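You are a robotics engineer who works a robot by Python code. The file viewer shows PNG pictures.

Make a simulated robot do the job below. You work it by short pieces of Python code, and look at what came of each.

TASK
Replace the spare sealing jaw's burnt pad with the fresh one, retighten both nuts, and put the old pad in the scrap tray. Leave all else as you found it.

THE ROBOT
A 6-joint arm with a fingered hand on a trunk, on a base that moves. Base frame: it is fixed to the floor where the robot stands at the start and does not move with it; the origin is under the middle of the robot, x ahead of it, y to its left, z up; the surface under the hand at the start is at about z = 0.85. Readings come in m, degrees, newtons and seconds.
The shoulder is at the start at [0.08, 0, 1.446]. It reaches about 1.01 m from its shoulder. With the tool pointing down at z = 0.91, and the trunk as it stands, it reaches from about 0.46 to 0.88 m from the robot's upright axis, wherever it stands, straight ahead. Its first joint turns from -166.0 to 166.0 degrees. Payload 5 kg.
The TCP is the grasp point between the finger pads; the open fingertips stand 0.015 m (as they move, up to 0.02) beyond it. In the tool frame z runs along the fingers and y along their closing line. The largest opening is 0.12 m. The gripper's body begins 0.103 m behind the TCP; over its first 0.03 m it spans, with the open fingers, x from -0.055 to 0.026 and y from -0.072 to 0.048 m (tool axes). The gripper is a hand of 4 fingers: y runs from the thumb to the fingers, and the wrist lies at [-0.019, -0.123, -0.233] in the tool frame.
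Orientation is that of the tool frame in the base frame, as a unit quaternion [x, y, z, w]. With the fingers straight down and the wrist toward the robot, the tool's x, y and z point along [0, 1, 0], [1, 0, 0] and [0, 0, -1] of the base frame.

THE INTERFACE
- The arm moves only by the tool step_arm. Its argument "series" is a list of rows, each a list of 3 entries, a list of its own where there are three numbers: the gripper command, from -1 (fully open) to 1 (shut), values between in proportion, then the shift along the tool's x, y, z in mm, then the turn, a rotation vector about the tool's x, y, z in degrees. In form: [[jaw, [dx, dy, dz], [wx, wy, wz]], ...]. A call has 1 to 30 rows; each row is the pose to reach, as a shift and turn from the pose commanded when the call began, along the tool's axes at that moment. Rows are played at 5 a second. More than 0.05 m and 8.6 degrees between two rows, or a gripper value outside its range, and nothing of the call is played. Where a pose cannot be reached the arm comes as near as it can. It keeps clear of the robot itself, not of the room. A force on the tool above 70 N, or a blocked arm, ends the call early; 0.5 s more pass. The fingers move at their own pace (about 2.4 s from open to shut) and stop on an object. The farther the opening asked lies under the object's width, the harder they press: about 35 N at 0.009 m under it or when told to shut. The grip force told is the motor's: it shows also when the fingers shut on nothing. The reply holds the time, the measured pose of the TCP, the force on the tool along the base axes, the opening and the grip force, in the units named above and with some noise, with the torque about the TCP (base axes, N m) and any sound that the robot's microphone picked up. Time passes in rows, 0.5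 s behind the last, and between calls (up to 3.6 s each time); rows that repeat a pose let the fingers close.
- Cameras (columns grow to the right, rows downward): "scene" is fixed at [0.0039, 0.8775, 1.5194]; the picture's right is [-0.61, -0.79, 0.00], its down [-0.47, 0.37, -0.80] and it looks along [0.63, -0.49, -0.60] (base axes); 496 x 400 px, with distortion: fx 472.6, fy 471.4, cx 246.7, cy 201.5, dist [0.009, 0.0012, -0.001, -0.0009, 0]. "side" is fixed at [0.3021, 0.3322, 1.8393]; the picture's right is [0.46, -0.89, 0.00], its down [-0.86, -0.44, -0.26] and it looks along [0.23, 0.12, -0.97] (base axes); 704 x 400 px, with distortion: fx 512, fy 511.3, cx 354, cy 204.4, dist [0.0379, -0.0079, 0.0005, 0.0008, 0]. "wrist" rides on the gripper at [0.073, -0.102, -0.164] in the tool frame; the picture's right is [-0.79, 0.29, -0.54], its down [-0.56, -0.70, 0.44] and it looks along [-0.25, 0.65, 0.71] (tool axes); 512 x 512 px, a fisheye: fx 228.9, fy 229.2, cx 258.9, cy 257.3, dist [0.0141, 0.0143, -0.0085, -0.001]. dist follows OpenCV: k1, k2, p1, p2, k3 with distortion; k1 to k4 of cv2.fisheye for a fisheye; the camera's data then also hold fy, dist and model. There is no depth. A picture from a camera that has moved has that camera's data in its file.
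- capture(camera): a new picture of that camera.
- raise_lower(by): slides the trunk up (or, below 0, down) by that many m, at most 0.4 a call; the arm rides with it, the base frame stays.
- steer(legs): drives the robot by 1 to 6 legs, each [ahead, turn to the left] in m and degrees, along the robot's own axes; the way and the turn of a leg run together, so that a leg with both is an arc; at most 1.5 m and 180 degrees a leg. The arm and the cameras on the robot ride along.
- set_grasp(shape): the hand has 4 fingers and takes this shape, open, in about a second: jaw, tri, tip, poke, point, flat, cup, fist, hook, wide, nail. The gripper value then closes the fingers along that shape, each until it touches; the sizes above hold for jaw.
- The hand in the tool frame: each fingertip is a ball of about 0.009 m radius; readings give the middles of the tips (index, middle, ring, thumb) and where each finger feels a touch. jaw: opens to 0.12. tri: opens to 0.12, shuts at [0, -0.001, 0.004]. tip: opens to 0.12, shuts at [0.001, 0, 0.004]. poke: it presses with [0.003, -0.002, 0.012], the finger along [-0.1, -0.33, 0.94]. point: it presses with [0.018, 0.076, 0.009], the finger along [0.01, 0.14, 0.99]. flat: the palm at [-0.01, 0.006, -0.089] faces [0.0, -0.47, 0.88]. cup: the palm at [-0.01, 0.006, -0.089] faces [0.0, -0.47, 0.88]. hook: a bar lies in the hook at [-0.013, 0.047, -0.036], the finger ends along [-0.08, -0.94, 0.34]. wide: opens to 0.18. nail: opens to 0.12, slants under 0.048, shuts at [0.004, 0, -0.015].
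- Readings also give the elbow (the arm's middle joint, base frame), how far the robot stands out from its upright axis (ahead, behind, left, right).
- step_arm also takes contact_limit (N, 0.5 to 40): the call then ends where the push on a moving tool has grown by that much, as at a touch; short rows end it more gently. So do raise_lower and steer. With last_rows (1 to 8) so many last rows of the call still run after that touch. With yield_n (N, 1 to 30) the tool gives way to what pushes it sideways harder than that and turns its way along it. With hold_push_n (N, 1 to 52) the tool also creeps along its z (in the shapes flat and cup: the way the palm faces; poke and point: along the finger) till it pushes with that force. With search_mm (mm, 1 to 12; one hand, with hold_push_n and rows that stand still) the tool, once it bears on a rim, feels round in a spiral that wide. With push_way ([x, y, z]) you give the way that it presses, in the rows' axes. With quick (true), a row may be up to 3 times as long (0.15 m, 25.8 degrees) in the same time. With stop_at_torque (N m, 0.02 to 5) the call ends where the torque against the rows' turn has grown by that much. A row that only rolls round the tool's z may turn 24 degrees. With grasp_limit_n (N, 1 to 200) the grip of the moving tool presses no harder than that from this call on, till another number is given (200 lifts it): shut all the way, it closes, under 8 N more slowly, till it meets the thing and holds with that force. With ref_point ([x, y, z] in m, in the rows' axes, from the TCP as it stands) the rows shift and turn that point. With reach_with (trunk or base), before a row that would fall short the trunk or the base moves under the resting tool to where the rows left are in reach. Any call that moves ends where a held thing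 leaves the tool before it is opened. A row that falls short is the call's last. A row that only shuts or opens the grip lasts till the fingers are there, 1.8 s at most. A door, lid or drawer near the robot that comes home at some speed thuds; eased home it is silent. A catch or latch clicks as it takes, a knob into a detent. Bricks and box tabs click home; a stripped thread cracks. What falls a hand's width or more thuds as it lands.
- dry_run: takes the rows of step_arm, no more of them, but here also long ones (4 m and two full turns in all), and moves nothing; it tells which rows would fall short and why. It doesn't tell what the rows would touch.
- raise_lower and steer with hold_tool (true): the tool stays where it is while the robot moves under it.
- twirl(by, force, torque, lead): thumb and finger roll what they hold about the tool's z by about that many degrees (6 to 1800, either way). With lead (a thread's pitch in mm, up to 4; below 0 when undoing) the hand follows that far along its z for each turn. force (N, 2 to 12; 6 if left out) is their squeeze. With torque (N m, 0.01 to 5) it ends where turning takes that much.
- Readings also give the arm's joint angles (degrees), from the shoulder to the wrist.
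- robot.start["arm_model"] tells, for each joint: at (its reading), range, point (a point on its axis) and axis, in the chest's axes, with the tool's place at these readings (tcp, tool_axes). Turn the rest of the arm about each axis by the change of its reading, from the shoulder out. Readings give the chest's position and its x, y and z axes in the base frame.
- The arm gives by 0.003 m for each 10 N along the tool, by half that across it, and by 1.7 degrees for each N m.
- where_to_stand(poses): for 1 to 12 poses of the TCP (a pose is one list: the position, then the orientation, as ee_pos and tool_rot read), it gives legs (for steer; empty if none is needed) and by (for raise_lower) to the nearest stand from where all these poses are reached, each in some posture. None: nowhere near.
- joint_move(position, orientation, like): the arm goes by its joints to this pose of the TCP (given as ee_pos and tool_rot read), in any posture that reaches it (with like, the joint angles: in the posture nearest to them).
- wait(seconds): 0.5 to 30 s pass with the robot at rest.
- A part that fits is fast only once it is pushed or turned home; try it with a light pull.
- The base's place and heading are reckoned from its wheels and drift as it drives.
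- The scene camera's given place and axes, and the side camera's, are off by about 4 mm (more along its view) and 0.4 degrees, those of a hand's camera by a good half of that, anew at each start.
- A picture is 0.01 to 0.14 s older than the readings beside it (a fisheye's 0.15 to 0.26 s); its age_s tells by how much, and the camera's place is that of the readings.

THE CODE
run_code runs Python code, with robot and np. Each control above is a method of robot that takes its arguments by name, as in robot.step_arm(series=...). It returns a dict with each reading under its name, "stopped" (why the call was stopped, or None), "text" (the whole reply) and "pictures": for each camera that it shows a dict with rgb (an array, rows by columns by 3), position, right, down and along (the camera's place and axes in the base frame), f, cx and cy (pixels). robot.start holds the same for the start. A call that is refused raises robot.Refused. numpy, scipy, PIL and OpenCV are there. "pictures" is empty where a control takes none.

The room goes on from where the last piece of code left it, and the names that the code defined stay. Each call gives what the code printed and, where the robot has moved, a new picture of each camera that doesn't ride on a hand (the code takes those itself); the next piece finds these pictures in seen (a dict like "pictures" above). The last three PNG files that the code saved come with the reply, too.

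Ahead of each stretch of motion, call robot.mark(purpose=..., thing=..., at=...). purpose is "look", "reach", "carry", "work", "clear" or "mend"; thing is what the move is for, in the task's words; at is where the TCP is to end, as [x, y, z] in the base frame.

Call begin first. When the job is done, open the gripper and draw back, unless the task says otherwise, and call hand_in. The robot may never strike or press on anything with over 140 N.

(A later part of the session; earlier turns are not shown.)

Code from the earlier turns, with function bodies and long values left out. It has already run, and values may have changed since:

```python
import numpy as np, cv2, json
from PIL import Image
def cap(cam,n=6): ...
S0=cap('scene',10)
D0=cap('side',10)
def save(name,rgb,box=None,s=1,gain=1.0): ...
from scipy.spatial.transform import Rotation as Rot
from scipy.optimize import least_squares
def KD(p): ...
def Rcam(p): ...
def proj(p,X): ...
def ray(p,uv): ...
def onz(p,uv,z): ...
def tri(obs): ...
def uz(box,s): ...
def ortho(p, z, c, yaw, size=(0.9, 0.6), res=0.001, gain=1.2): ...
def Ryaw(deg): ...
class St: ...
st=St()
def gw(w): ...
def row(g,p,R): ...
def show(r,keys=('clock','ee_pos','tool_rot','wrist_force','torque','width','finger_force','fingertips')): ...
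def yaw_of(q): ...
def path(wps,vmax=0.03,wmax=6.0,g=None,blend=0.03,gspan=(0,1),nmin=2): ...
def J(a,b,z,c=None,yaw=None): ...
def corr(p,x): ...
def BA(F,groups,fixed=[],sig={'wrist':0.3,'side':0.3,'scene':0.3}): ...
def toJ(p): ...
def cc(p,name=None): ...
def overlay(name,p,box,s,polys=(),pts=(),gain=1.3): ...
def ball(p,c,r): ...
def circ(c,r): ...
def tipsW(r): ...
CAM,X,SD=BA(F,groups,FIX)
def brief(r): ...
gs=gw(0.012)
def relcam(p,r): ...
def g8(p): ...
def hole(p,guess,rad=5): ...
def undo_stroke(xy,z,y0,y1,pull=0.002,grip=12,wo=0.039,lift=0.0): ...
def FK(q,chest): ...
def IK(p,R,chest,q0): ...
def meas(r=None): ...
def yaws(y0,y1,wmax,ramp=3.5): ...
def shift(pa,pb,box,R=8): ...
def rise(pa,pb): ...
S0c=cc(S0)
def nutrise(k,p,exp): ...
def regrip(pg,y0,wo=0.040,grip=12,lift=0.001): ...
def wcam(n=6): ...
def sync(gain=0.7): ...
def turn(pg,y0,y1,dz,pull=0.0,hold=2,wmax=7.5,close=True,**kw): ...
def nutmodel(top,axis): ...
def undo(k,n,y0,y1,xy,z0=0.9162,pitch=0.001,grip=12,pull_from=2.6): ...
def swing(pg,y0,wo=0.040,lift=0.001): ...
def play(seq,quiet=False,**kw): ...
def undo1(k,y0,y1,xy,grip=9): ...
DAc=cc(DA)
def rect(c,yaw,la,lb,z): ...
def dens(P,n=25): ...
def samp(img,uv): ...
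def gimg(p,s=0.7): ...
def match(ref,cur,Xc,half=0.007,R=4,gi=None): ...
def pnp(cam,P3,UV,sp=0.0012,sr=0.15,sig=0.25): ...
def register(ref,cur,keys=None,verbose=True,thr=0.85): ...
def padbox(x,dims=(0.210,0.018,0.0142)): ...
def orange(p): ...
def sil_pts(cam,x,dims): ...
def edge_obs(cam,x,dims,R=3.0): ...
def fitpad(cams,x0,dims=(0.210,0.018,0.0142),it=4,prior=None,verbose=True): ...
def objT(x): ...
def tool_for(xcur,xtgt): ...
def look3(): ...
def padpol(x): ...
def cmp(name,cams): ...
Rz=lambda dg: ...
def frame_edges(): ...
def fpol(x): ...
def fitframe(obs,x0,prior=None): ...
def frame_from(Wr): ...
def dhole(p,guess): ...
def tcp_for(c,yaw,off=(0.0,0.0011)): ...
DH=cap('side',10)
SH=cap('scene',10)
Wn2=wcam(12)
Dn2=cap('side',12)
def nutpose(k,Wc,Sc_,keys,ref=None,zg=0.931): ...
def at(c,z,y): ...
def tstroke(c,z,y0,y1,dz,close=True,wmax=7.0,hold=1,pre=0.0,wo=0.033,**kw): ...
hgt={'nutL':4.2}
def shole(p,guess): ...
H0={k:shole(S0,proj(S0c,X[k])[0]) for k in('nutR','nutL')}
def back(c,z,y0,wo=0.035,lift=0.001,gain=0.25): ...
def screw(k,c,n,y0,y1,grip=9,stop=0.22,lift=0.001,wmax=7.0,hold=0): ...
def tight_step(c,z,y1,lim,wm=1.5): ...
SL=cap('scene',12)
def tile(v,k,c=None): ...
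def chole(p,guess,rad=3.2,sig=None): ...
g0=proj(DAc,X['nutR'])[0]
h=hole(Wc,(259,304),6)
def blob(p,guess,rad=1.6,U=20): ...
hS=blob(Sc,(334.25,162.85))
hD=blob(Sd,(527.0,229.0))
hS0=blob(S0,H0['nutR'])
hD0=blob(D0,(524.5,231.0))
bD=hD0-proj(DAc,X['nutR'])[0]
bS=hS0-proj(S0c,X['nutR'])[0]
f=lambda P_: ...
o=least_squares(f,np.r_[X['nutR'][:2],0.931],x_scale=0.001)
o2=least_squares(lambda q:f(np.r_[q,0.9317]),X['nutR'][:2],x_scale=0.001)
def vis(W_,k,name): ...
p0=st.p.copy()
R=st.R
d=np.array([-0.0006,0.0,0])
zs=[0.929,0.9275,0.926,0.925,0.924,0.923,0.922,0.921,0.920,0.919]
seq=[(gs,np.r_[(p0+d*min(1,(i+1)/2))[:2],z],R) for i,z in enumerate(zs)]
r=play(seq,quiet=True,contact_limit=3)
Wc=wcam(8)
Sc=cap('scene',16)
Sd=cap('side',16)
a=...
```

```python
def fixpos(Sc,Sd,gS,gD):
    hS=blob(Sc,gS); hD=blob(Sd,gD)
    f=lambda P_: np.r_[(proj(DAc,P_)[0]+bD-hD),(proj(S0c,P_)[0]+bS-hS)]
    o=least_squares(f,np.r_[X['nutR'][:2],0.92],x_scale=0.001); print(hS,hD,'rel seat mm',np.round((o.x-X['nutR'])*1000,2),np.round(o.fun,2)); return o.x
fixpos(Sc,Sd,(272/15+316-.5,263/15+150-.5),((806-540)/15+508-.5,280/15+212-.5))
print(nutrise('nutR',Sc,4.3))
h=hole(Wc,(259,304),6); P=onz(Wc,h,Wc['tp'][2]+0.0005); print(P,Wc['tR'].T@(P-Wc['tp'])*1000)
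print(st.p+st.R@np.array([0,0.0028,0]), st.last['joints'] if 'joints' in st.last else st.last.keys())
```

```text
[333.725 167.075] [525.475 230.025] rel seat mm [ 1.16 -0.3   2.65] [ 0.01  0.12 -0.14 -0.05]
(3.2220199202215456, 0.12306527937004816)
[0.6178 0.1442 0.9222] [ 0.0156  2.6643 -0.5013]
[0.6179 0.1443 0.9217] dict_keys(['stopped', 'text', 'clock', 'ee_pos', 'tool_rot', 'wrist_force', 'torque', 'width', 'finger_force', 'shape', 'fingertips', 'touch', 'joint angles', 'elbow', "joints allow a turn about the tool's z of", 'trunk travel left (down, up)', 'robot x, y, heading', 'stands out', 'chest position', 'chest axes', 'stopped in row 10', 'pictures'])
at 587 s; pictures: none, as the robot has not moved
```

```python
robot.mark(purpose="work",thing="right nut",at=[0.619,0.144,0.917])
OFF=(0.0,0.0026)
c=st.p+st.R@np.array([0,0.0026,0]); z=st.p[2]; y0=yaw_of(Rot.from_matrix(st.R).as_quat())
r=tstroke(c,z,y0,-40,-0.0003,close=False,wmax=5,pre=-0.0011,hold=2,contact_limit=12); brief(r)
Wc=wcam(8); Sc=cap('scene',16); Sd=cap('side',16); h=hole(Wc,(259,304),6); P=onz(Wc,h,Wc['tp'][2]+0.0005); print(Wc['tp'],st.p,h,P,Wc['tR'].T@(P-Wc['tp'])*1000)
a=[cv2.resize(np.clip(x,0,255).astype(np.float32),(540,540),interpolation=cv2.INTER_CUBIC) for x in (Sc['rgb'][150:186,316:352]*1.5,Sd['rgb'][212:248,508:544]*1.5,Wc['rgb'][280:340,220:280]*1.3)]
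Image.fromarray(np.clip(np.hstack(a),0,255).astype(np.uint8)).save('m.png')
print(nutrise('nutR',Sc,4))
```

```text
t 592.7 pos [0.616, 0.1444, 0.9199] yaw -39.7 F [0.8, 1.9, 0.6] [2.4, 1.67, 0.95] T [-0.05, -0.05, 0.04] w 0.024 ff 6.3 stop None ['touch: [[0.0079, 0.0149, 0.0045], [-0.0059, 0.0137, 0.0035], -, [0.0028, -0.0121, 0.0034]]']
[0.6159 0.1449 0.9209] [0.6158 0.1458 0.9203] [258.3462 303.1761] [0.6186 0.1443 0.9214] [ 1.2722  2.4053 -0.5057]
(0.5877817885928579, 1.1722026002440518)
at 593 s; pictures: scene, side, m.png
```

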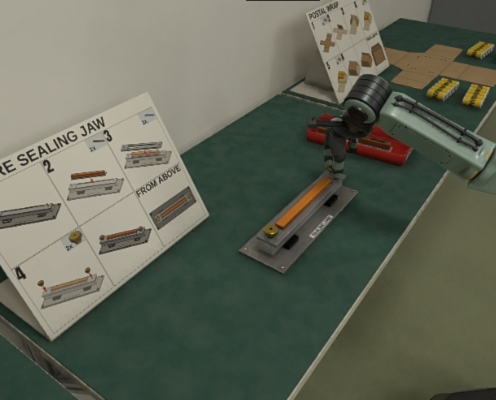

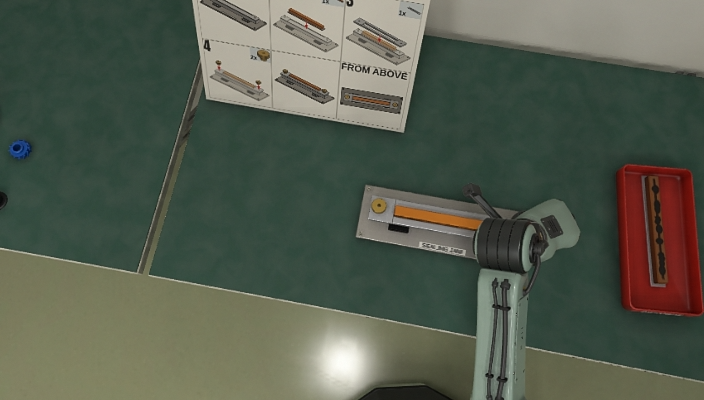

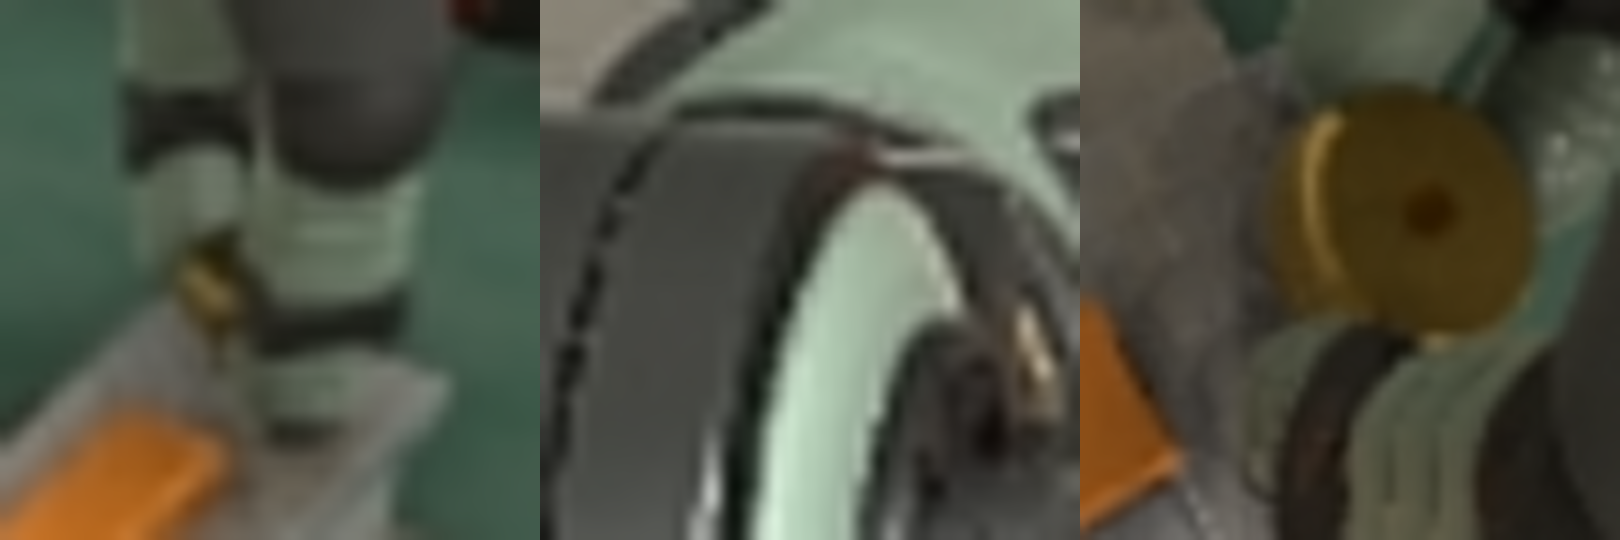

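```python
OFF=(0.0,0.001); c=np.array([0.6188,0.1444,0]); hgt['nutR']=3.9
r,e=back(c,0.9162+0.0039+0.0004,80,wo=0.036); brief(r); print(e)
Wc=wcam(8); Sc=cap('scene',16); Sd=cap('side',16); h=hole(Wc,(259,304),6); P=onz(Wc,h,0.9201); print(Wc['tp'],st.p,h,P,Wc['tR'].T@(P-Wc['tp'])*1000)
def pics():
    a=[cv2.resize(np.clip(x,0,255).astype(np.float32),(540,540),interpolation=cv2.INTER_CUBIC) for x in (Sc['rgb'][150:186,316:352]*1.5,Sd['rgb'][212:248,508:544]*1.5,Wc['rgb'][280:340,220:280]*1.3)]
    Image.fromarray(np.clip(np.hstack(a),0,255).astype(np.uint8)).save('m.png')
pics(); print(nutrise('nutR',Sc,4)); fixpos(Sc,Sd,(333.8,167.0),(525.4,230.1))
```

```text
t 596.6 pos [0.6272, 0.1407, 0.922] yaw 79.3 F [15.0, 0.5, 1.5]  T [0.08, -0.18, -0.52] w 0.0371 ff 0.1 stop None ['touch: [[0.014, 0.0328, 0.0137], -, -, -]']
[ 0.0087 -0.0031  0.0015]
[0.6273 0.1404 0.922 ] [0.6208 0.1427 0.9209] [265.1602 313.1604] [0.6366 0.1374 0.9201] [-9.6229 -1.2347  2.0255]
(3.0583390971298203, -0.18761717085121196)
[334.025 167.075] [525.575 230.275] rel seat mm [ 0.69 -0.64  2.8 ] [ 0.02  0.16 -0.19 -0.07]
at 597 s; pictures: scene, side, m.png
```

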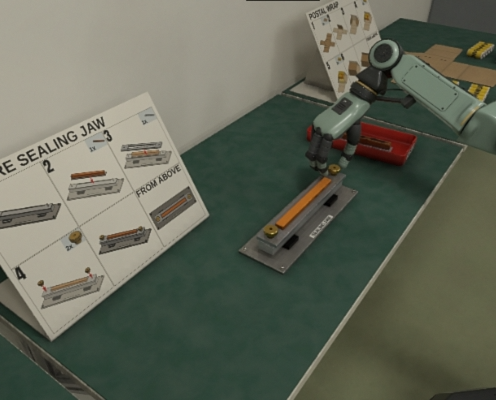

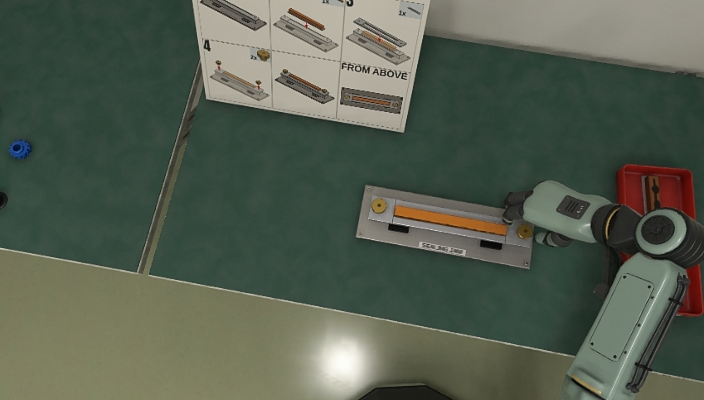

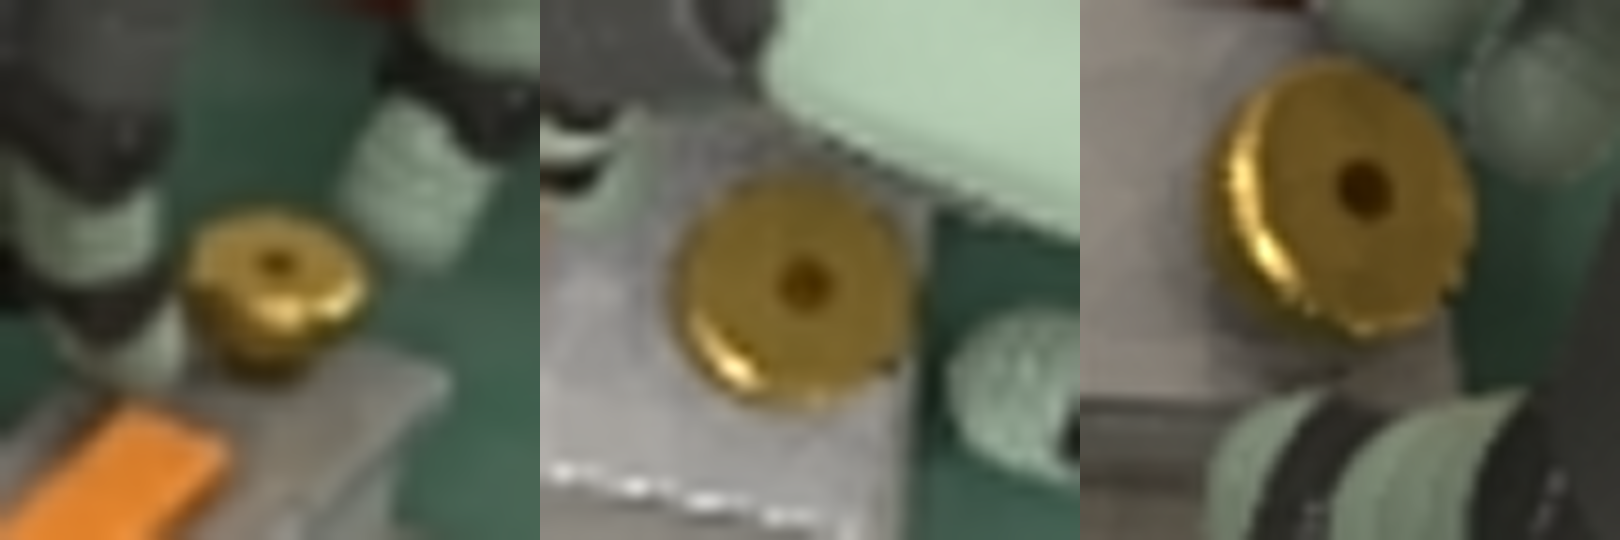

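```python
st.p,st.R=at(c,0.9205,80)
robot.mark(purpose="mend",thing="right nut",at=[0.6181,0.1437,0.920])
seq=[]
for y in yaws(80,46,9,2):
    f=(80-y)/34; seq.append((gw(0.036),*at(c,0.9205+0.001*np.sin(np.pi*f)-0.0006*f,y)))
r=play(seq,quiet=True); brief(r); e=sync(0.25); print(e)
Wc=wcam(8); Sc=cap('scene',16); Sd=cap('side',16); h=hole(Wc,(259,305),6); P=onz(Wc,h,0.9195); print(Wc['tp'],st.p,h,P,Wc['tR'].T@(P-Wc['tp'])*1000)
pics(); print(nutrise('nutR',Sc,3.2)); save('w.png',Wc['rgb'],(100,130,360,390),4)
```

```text
t 598.0 pos [0.617, 0.1423, 0.9192] yaw 46.3 F [0.3, -0.4, -0.3]  T [0.01, -0.01, -0.01] w 0.0351 ff 0.0 stop None []
[-0.0003 -0.0016 -0.0005]
[0.6178 0.1421 0.9194] [0.618  0.1433 0.9198] [259.2064 303.7516] [0.6195 0.1441 0.9195] [ 0.1026  2.631  -0.1023]
(3.045957867719579, -0.1545835547517092)
at 598 s; pictures: scene, side, m.png, w.png
```

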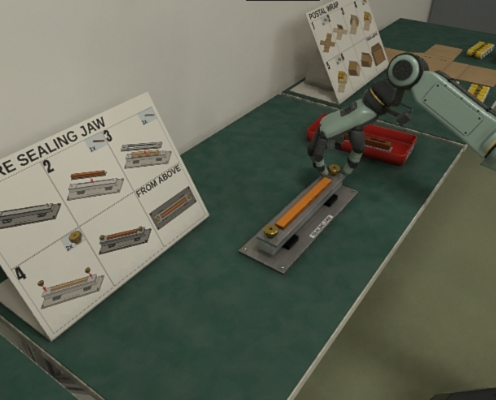

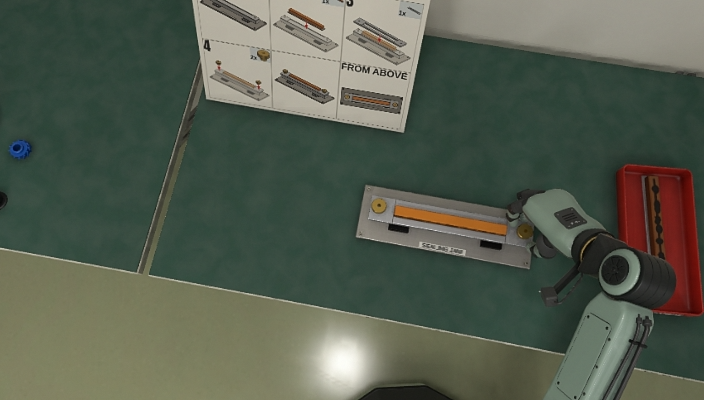

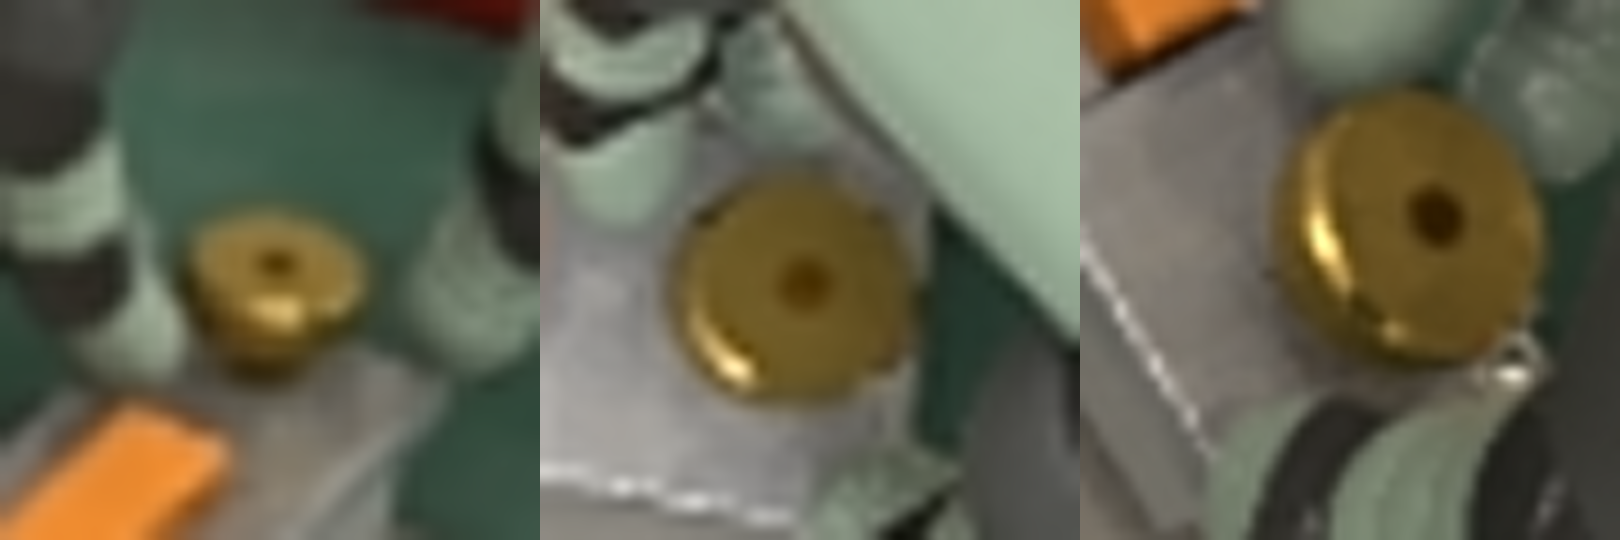

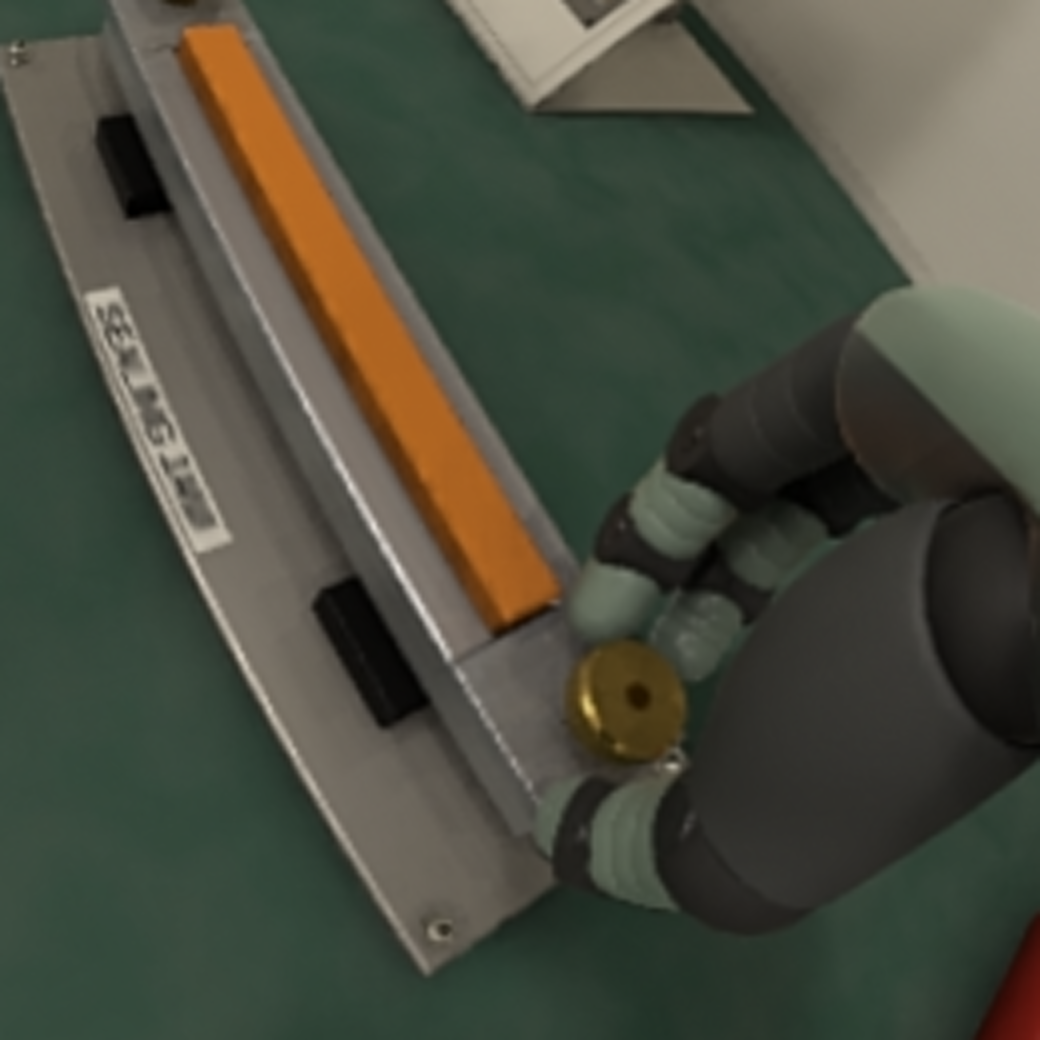

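```python
def crop(p,b,s,g=1.4): return np.clip(cv2.resize(np.asarray(p['rgb'],np.float32)[b[1]:b[3],b[0]:b[2]]*g,None,fx=s,fy=s,interpolation=cv2.INTER_CUBIC),0,255).astype(np.uint8)
b=(300,155,350,205)
top=np.hstack([crop(p_,b,10) for p_ in (S0,SH,SL,Sc)])
b=(485,205,535,255)
bot=np.hstack([crop(p_,b,10) for p_ in (D0,DH,Dn2,Sd)])
im=np.vstack([top,bot])
for x in range(0,im.shape[1],50):
    for y in range(0,im.shape[0],50): cv2.circle(im,(x,y),1,(0,255,255),-1)
Image.fromarray(im).save('m.png')
```

```text
at 598 s; pictures: m.png
```

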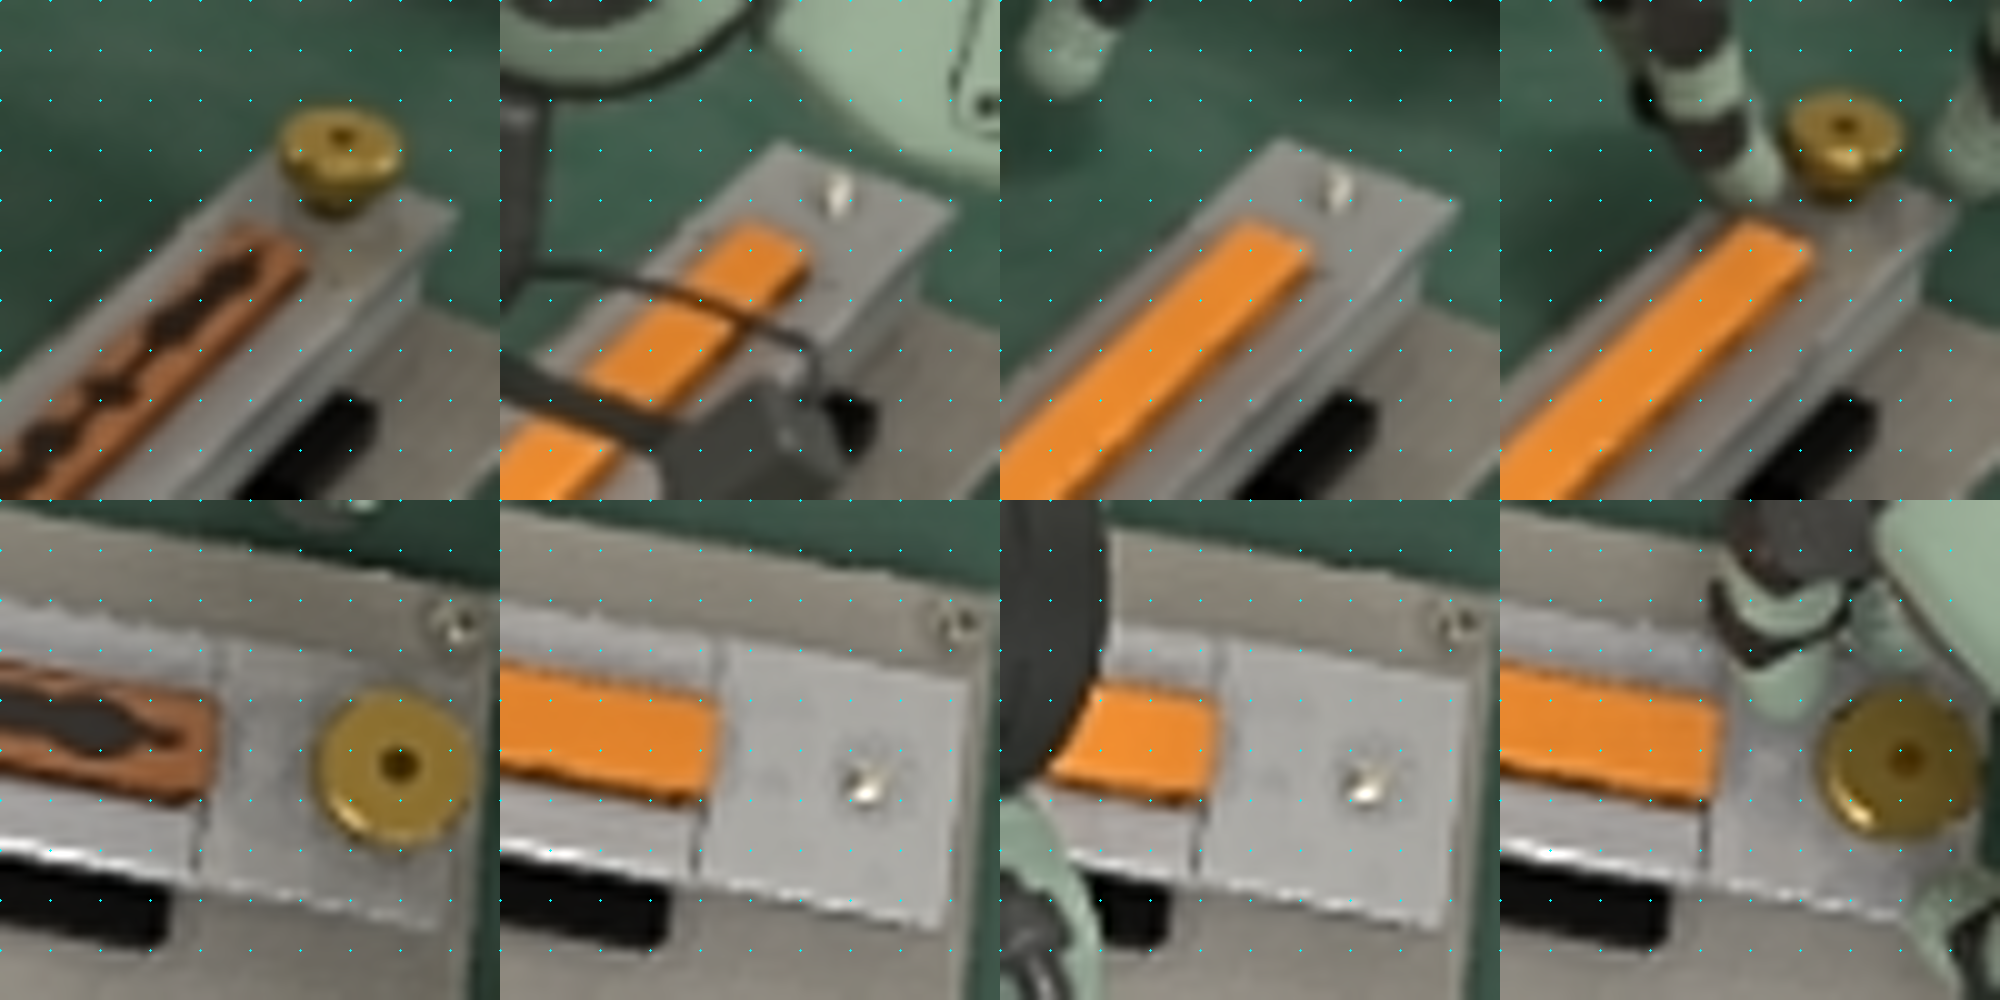

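```python
def edgepos(p,cam,A,B,half=2.5,chan='o',n=30):
    # mean signed offset (px) of strongest edge along normal for 3D segment A-B
    img=np.asarray(p['rgb'],np.float32)
    g=(img[...,0]-img[...,2]) if chan=='o' else img.mean(2)
    a=proj(cam,A)[0]; b=proj(cam,B)[0]; t=(b-a)/np.linalg.norm(b-a); nrm=np.array([t[1],-t[0]])
    s=np.linspace(-half,half,101); prof=np.zeros_like(s)
    for f in np.linspace(0,1,n):
        q=proj(cam,A+(B-A)*f)[0][None]+s[:,None]*nrm
        prof+=cv2.remap(g,q[:,0].astype(np.float32)[None],q[:,1].astype(np.float32)[None],cv2.INTER_CUBIC)[0]
    prof/=n; d=np.abs(np.gradient(prof,s)); i=d.argmax(); w=np.where(d>0.6*d.max(),d,0); w[np.abs(s-s[i])>1.0]=0
    dz=(proj(cam,(A+B)/2+[0,0,0.001])[0]-proj(cam,(A+B)/2)[0])@nrm
    return (w@s/w.sum())/dz
def seg(A,B,f0,f1): return A+(B-A)*f0, A+(B-A)*f1
print('pad far top edge, apparent height mm, from left end to right end')
for nm in ['S0','SE','SG0','SG2','SH','Sn2','Sn3','SL','Sc']:
    p_=globals()[nm]
    print(nm,[round(edgepos(p_,S0c,*seg(X['oldFL'],X['oldFR'],f0,f0+0.12)),2) for f0 in (0.03,0.25,0.45,0.65,0.85)],
      'frame near edge',[round(edgepos(p_,S0c,*seg(X['frNL'],X['frNR'],f0,f0+0.1),chan='g',half=1.6),2) for f0 in (0.03,0.3,0.6,0.88)],
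      'frame right end',round(edgepos(p_,S0c,*seg(X['frNR'],X['frNR']+(X['frFL']-X['frNL']),0.03,0.22),chan='g'),2))
```

```text
pad far top edge, apparent height mm, from left end to right end
S0 [np.float64(2.63), np.float64(4.31), np.float64(3.67), np.float64(3.02), np.float64(3.86)] frame near edge [np.float64(1.42), np.float64(1.1), np.float64(1.09), np.float64(0.47)] frame right end 0.71
SE [np.float64(1.7), np.float64(1.63), np.float64(1.36), np.float64(1.3), np.float64(1.04)] frame near edge [np.float64(2.07), np.float64(1.15), np.float64(1.26), np.float64(0.86)] frame right end -6.15
SG0 [np.float64(1.34), np.float64(0.79), np.float64(-9.1), np.float64(-9.44), np.float64(-8.85)] frame near edge [np.float64(0.83), np.float64(0.73), np.float64(-6.34), np.float64(-1.44)] frame right end -6.42
SG2 [np.float64(1.7), np.float64(1.65), np.float64(0.26), np.float64(-0.53), np.float64(9.22)] frame near edge [np.float64(-0.07), np.float64(0.82), np.float64(-3.65), np.float64(1.44)] frame right end 0.9
SH [np.float64(1.64), np.float64(1.61), np.float64(0.1), np.float64(1.32), np.float64(0.91)] frame near edge [np.float64(0.1), np.float64(0.07), np.float64(5.22), np.float64(1.6)] frame right end 1.51
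Sn2 [np.float64(6.07), np.float64(-8.48), np.float64(0.25), np.float64(1.26), np.float64(1.01)] frame near edge [np.float64(-0.21), np.float64(-0.01), np.float64(0.49), np.float64(1.59)] frame right end 1.51
Sn3 [np.float64(-5.13), np.float64(-9.33), np.float64(-1.14), np.float64(1.27), np.float64(1.0)] frame near edge [np.float64(-0.31), np.float64(0.11), np.float64(0.49), np.float64(1.59)] frame right end 1.45
SL [np.float64(1.74), np.float64(1.67), np.float64(1.44), np.float64(1.41), np.float64(1.72)] frame near edge [np.float64(-0.77), np.float64(-0.41), np.float64(1.22), np.float64(1.4)] frame right end 2.57
Sc [np.float64(1.72), np.float64(1.65), np.float64(1.38), np.float64(1.33), np.float64(1.08)] frame near edge [np.float64(-0.66), np.float64(-0.13), np.float64(1.08), np.float64(0.05)] frame right end 1.9
at 598 s; pictures: none, as the robot has not moved
```

```python
robot.mark(purpose="work",thing="right nut",at=[0.619,0.144,0.917])
c=np.array([0.6191,0.1444,0]); hgt['nutR']=3.1
z=0.9162+0.0031+0.0005
r=tstroke(c,z,46,-36,-0.00023,pre=-0.0003,grasp_limit_n=9,contact_limit=18,stop_at_torque=0.22,hold=0,wmax=7); brief(r)
hgt['nutR']-=82/360
if not r['stopped']: print(screw('nutR',c,3,46,-36), hgt)
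```

```text
t 602.3 pos [0.6189, 0.1443, 0.9184] yaw -35.7 F [-3.3, 1.5, -0.1]  T [0.0, 0.03, 0.03] w 0.0212 ff 9.3 stop None ['touch: [[0.0082, 0.0127, 0.0037], [-0.0071, 0.012, 0.0048], -, [-0.0007, -0.0122, 0.0026]]']
back: off [ 0.5 -2.7  1.7] rise [ 3.1  -0.05] expected 2.87 []
t 609.8 pos [0.618, 0.1442, 0.9182] yaw -36.0 F [-0.1, 0.5, 1.2]  T [0.03, 0.0, 0.0] w 0.0193 ff 9.0 stop None ['touch: [[0.0085, 0.0122, 0.0053], [-0.0092, 0.0114, 0.0044], -, [0.0011, -0.0142, 0.0028]]']
back: off [ 0.4 -1.3  0.8] rise [ 2.92 -0.06] expected 2.64 []
t 617.7 pos [0.6181, 0.144, 0.919] yaw -36.1 F [0.9, -0.2, 1.0]  T [-0.01, -0.01, 0.01] w 0.0207 ff 6.7 stop None ['touch: [[0.0074, 0.0128, 0.005], [-0.0072, 0.0135, 0.0046], -, [-0.0004, -0.0132, 0.0031]]']
back: off [-0.3 -0.  -0. ] rise [ 2.71 -0.  ] expected 2.42 []
t 625.4 pos [0.6182, 0.1456, 0.918] yaw -35.9 F [-0.1, 0.3, 2.2]  T [0.01, -0.01, 0.03] w 0.0217 ff 8.6 stop None ['touch: [[0.008, 0.0108, 0.0039], [-0.0079, 0.0127, 0.0036], -, [-0.001, -0.0129, 0.0031]]']
ok {'nutL': np.float64(-0.06736526919530886), 'nutR': np.float64(2.1888987026868185)}
at 625 s; pictures: scene, side
```

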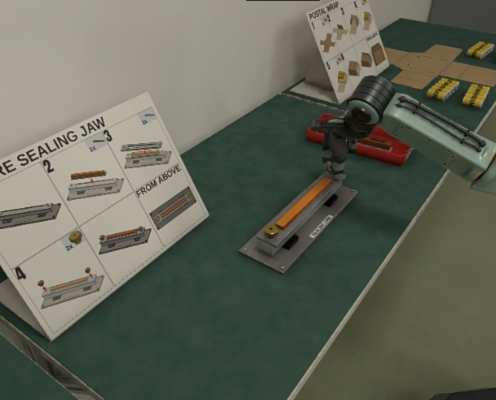

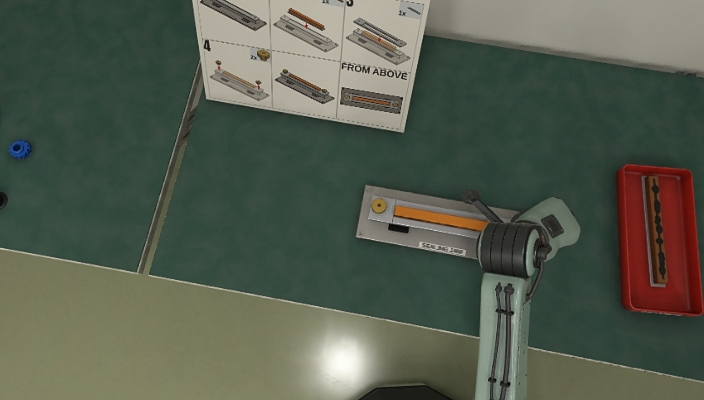

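```python
hgt['nutR']=2.45
print(screw('nutR',c,6,46,-36), hgt)
```

```text
back: off [-0.5 -1.1  0.3] rise [ 2.43 -0.02] expected 2.45 []
t 633.3 pos [0.6191, 0.145, 0.9181] yaw -36.1 F [-1.9, -2.3, 0.8]  T [-0.03, 0.06, 0.03] w 0.0198 ff 9.1 stop None ['touch: [[0.0065, 0.0123, 0.0039], [-0.009, 0.0117, 0.0049], -, [0.0011, -0.0131, 0.0033]]']
back: off [ 0.4 -0.1  0.8] rise [2.33 0.01] expected 2.22 []
t 641.3 pos [0.619, 0.1455, 0.9165] yaw -35.8 F [0.9, -1.5, 0.6]  T [-0.01, 0.0, 0.02] w 0.0208 ff 8.4 stop None ['touch: [[0.0078, 0.0121, 0.004], [-0.006, 0.0139, 0.0035], -, [-0.0025, -0.014, 0.0037]]']
back: off [ 0.4  0.2 -1.1] rise [2.13 0.04] expected 1.99 []
t 649.3 pos [0.6196, 0.1448, 0.9184] yaw -35.9 F [-1.1, -1.2, 0.1]  T [0.01, -0.04, 0.03] w 0.0193 ff 8.5 stop None ['touch: [[0.0079, 0.0115, 0.0041], [-0.0076, 0.0116, 0.004], -, [0.0008, -0.0133, 0.004]]']
back: off [ 1.  -0.5  0.1] rise [ 1.79 -0.05] expected 1.77 []
t 657.3 pos [0.6178, 0.1439, 0.9174] yaw -36.3 F [0.2, -0.9, 2.6]  T [0.03, 0.04, 0.1] w 0.0186 ff 9.1 stop None ['touch: [[0.0071, 0.0115, 0.0052], [-0.0087, 0.0114, 0.0062], -, [0.0029, -0.0171, 0.0076]]']
back: off [ 0.7  0.4 -0.9] rise [ 1.6  -0.02] expected 1.54 []
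t 665.1 pos [0.6182, 0.1444, 0.9178] yaw -36.0 F [0.5, 0.5, 0.4]  T [0.02, 0.01, 0.01] w 0.02 ff 9.2 stop None ['touch: [[0.0083, 0.0118, 0.0039], [-0.0074, 0.0131, 0.0047], -, [-0.0008, -0.0129, 0.004]]']
back: off [-0.9  0.5 -0.7] rise [ 1.52 -0.06] expected 1.31 ['touch: [[0.0165, 0.0266, 0.0152], -, -, -]']
t 672.7 pos [0.6178, 0.1442, 0.9181] yaw -36.2 F [-0.9, 0.6, 0.8]  T [-0.01, -0.01, 0.07] w 0.0226 ff 9.4 stop None ['touch: [[0.0067, 0.0129, 0.0035], [-0.0084, 0.0128, 0.0043], -, [0.0005, -0.0121, 0.0032]]']
ok {'nutL': np.float64(-0.06736526919530886), 'nutR': np.float64(1.0826441110066036)}
at 673 s; pictures: scene, side
```

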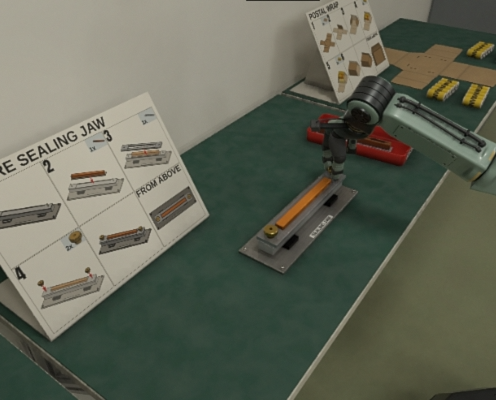

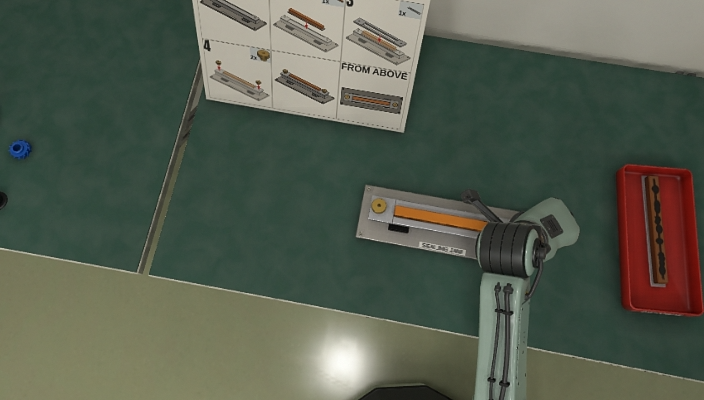

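```python
hgt['nutR']=1.2
print(screw('nutR',c,4,42,-32,grip=12), hgt)
```

```text
back: off [ 0.7 -0.4  0.1] rise [1.36 0.1 ] expected 1.20 []
t 680.4 pos [0.6181, 0.1466, 0.9165] yaw -32.3 F [-3.3, 0.5, 2.5]  T [-0.02, 0.0, 0.01] w 0.023 ff 12.0 stop None ['touch: [[0.0074, 0.0126, 0.0047], [-0.0079, 0.0128, 0.0037], -, [-0.0015, -0.0123, 0.0025]]']
back: off [ 0.7 -0.6 -0.9] rise [ 1.14 -0.05] expected 0.99 []
t 687.9 pos [0.6182, 0.1448, 0.9165] yaw -31.8 F [0.2, 0.4, 0.0]  T [-0.03, -0.02, 0.09] w 0.0191 ff 11.5 stop None ['touch: [[0.007, 0.0127, 0.0062], [-0.0082, 0.0133, 0.0037], -, [0.0015, -0.0128, 0.0021]]']
back: off [-0.6  0.9  0.5] rise [1.11 0.02] expected 0.79 []
t 695.4 pos [0.6183, 0.1452, 0.9174] yaw -31.8 F [-0.3, -0.7, 1.6]  T [0.02, 0.0, 0.11] w 0.0188 ff 11.7 stop None ['touch: [[0.0069, 0.0125, 0.005], [-0.0096, 0.0111, 0.0051], -, [0.0009, -0.0138, 0.0041]]']
torque {'nutL': np.float64(-0.06736526919530886), 'nutR': np.float64(0.5834695914102286)}
at 695 s; pictures: scene, side
```

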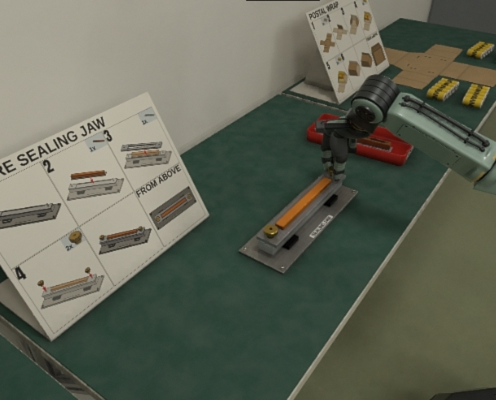

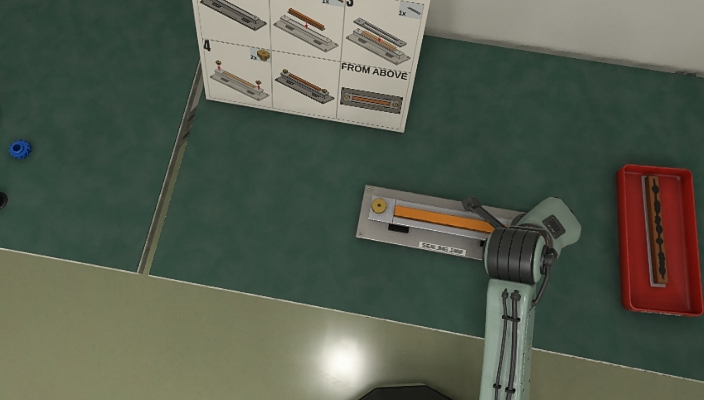

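```python
hgt['nutR']=0.85
print(screw('nutR',c,1,42,-32,grip=14,hold=2), hgt)
```

```text
back: off [-0.1  1.   0.4] rise [ 0.94 -0.02] expected 0.85 []
t 703.5 pos [0.6184, 0.144, 0.9168] yaw -31.7 F [-0.5, -0.6, 0.8] [-0.05, 0.28, 0.1] T [-0.03, -0.04, 0.11] w 0.0201 ff 14.2 stop None ['touch: [[0.0075, 0.0113, 0.0041], [-0.0076, 0.0122, 0.0044], -, [0.0003, -0.0118, 0.0036]]']
torque {'nutL': np.float64(-0.06736526919530886), 'nutR': np.float64(0.6453043347417114)}
at 704 s; pictures: scene, side
```

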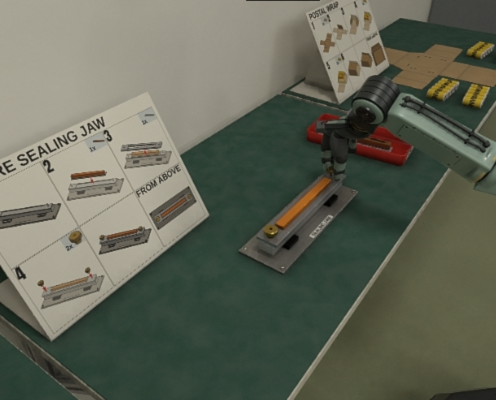

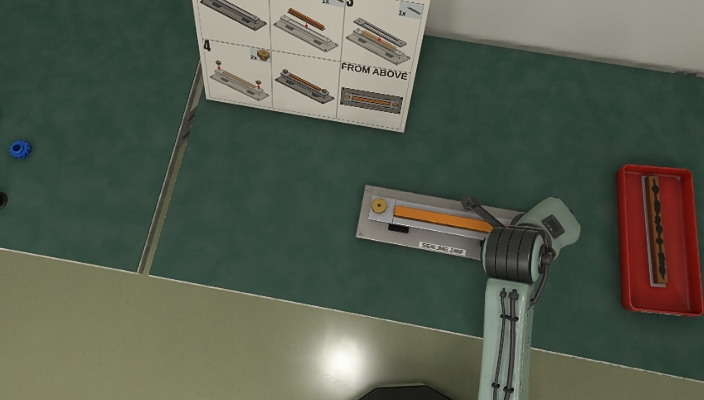

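```python
hgt['nutR']=0.7
for i in range(2):
    s_=screw('nutR',c,1,42,-32,grip=14,hold=2,stop=0.24); print(s_,hgt['nutR'])
    if s_ not in ('ok','torque') or st.last['torque'][2]>0.18: break
```

```text
back: off [-0.3 -0.4 -0.5] rise [ 0.76 -0.03] expected 0.70 []
t 711.6 pos [0.6183, 0.1438, 0.916] yaw -31.8 F [0.3, 0.2, -0.4] [0.39, -0.12, 0.06] T [0.01, -0.01, 0.1] w 0.0218 ff 13.8 stop None ['touch: [[0.0087, 0.0122, 0.0039], [-0.0077, 0.0122, 0.0043], -, [-0.0002, -0.0117, 0.0033]]']
ok 0.49487092331134264
back: off [-0.4 -0.9  0.1] rise [0.55 0.03] expected 0.49 []
t 720.1 pos [0.6185, 0.1447, 0.9165] yaw -31.8 F [-0.6, -1.4, 0.6] [-0.35, -0.61, 0.28] T [0.04, -0.03, 0.07] w 0.0196 ff 14.5 stop None ['touch: [[0.0079, 0.0121, 0.0035], [-0.0085, 0.0111, 0.0035], -, [0.0014, -0.0131, 0.0031]]']
ok 0.289742252182954
at 720 s; pictures: scene, side
```

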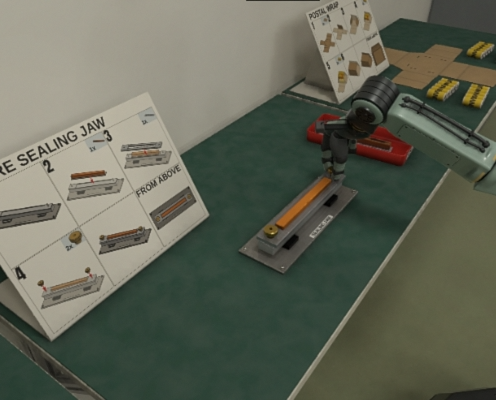

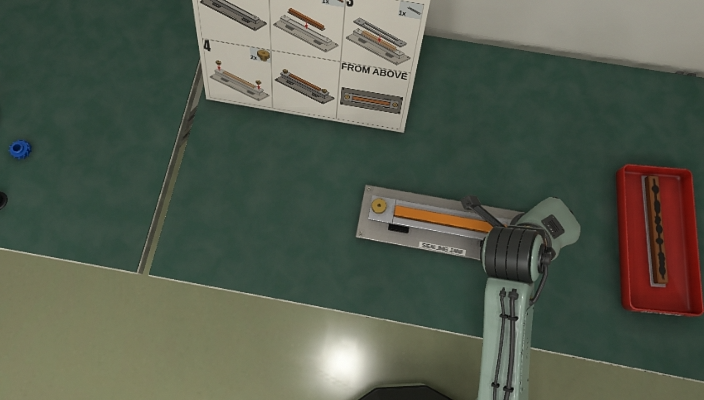

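```python
for i in range(3):
    s_=screw('nutR',c,1,42,-32,grip=14,hold=2,stop=0.24,wmax=6); print(s_,hgt['nutR'])
    if s_ not in ('ok','torque') or st.last['torque'][2]>0.17: break
```

```text
back: off [-0.2  1.  -0. ] rise [0.43 0.09] expected 0.29 []
t 730.4 pos [0.6182, 0.1456, 0.9169] yaw -31.8 F [-0.4, -0.1, 0.4] [0.12, -0.32, 0.41] T [-0.01, -0.02, 0.16] w 0.0189 ff 13.8 stop None ['touch: [[0.0078, 0.0119, 0.0049], [-0.0085, 0.0137, 0.0041], -, [0.0, -0.0123, 0.0029]]']
torque 0.08461388418289786
back: off [-1.1  0.  -0.9] rise [0.24 0.11] expected 0.08 []
t 740.5 pos [0.6184, 0.1453, 0.916] yaw -31.7 F [-1.7, 1.5, 0.3] [-2.11, 1.65, 0.15] T [-0.01, 0.03, 0.18] w 0.0191 ff 14.2 stop None ['touch: [[0.0082, 0.0119, 0.0058], [-0.008, 0.0117, 0.0042], -, [0.0011, -0.0124, 0.0029]]']
torque -0.12023727336857298
at 741 s; pictures: scene, side
```

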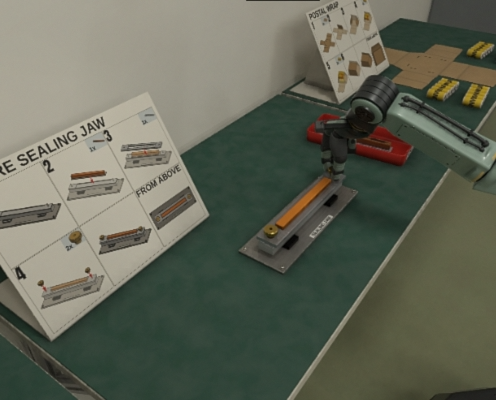

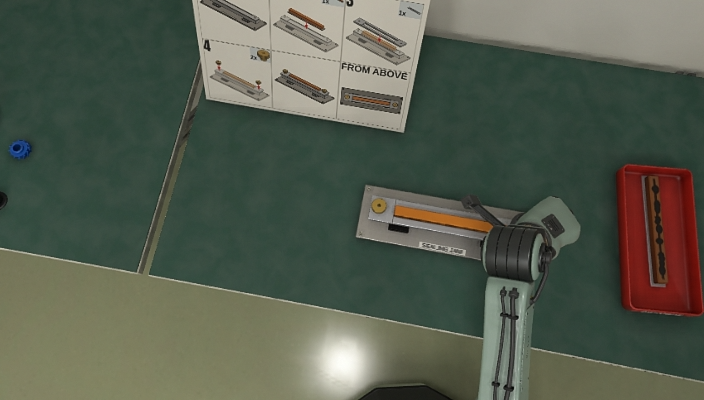

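```python
r,e=back(c,0.9165,42); S=cap('scene',16); print(np.round(e*1000,1),nutrise('nutR',S,0.0),nutrise('nutL',S,0.0))
r=play([(gw(0.031),*at(c,0.9165,42)),(gs,*at(c,0.9165,42)),(gs,*at(c,0.9165,42))],quiet=True,grasp_limit_n=18); brief(r)
r=tight_step(c,0.9164,17,0.32,wm=2.5)
```

```text
[ 0.5 -0.2  0.5] (0.0, -0.0) (-0.08637811470989071, -0.0014290778428695272)
t 745.8 pos [0.6178, 0.1424, 0.9163] yaw 41.8 F [-2.6, -2.1, 0.2] [-1.91, -0.85, -0.08] T [0.04, 0.02, 0.01] w 0.0197 ff 18.3 stop None ['touch: [[0.0077, 0.0132, 0.0049], [-0.009, 0.0126, 0.0039], -, [-0.0015, -0.0123, 0.0028]]']
t 749.4 pos [0.6182, 0.1439, 0.916] yaw 17.4 F [-3.2, -0.2, 0.3] [-3.09, 0.25, -0.46] T [0.01, -0.01, 0.16] w 0.0184 ff 18.4 stop None ['touch: [[0.0084, 0.0124, 0.004], [-0.0095, 0.0119, 0.0032], -, [-0.0014, -0.0118, 0.0024]]']
   tips [[10.9, 16.5, 4.0], [-12.3, 18.4, 4.4], [-1.1, -17.8, 3.2]]
at 749 s; pictures: scene, side
```

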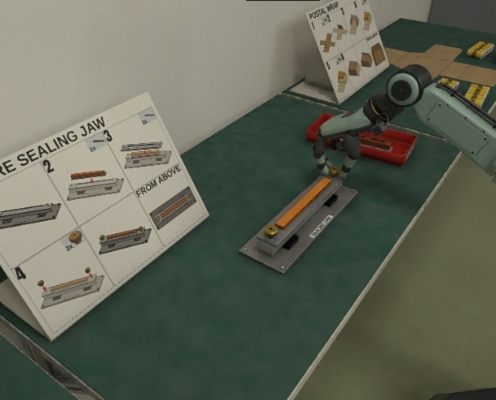

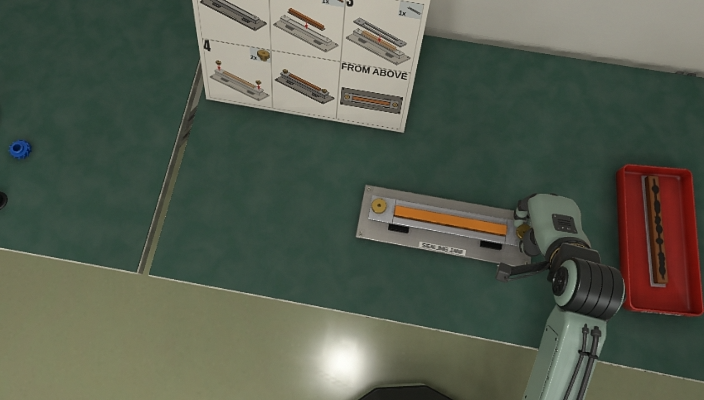

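```python
r=tight_step(c,0.9164,-8,0.2,wm=2.5)
if not r['stopped'] and r['torque'][2]<0.24: r=tight_step(c,0.9164,-32,0.2,wm=2.5)
```

```text
t 752.2 pos [0.6169, 0.1454, 0.9157] yaw -7.5 F [-2.0, 1.7, 0.4] [-2.54, 1.52, 0.03] T [-0.01, -0.02, 0.27] w 0.0184 ff 18.1 stop None ['touch: [[0.0086, 0.0118, 0.004], [-0.0087, 0.0125, 0.0049], -, [-0.0003, -0.0134, 0.0035]]']
   tips [[10.9, 16.5, 4.0], [-11.3, 19.2, 5.0], [-1.1, -17.8, 3.2]]
at 752 s; pictures: scene, side
```

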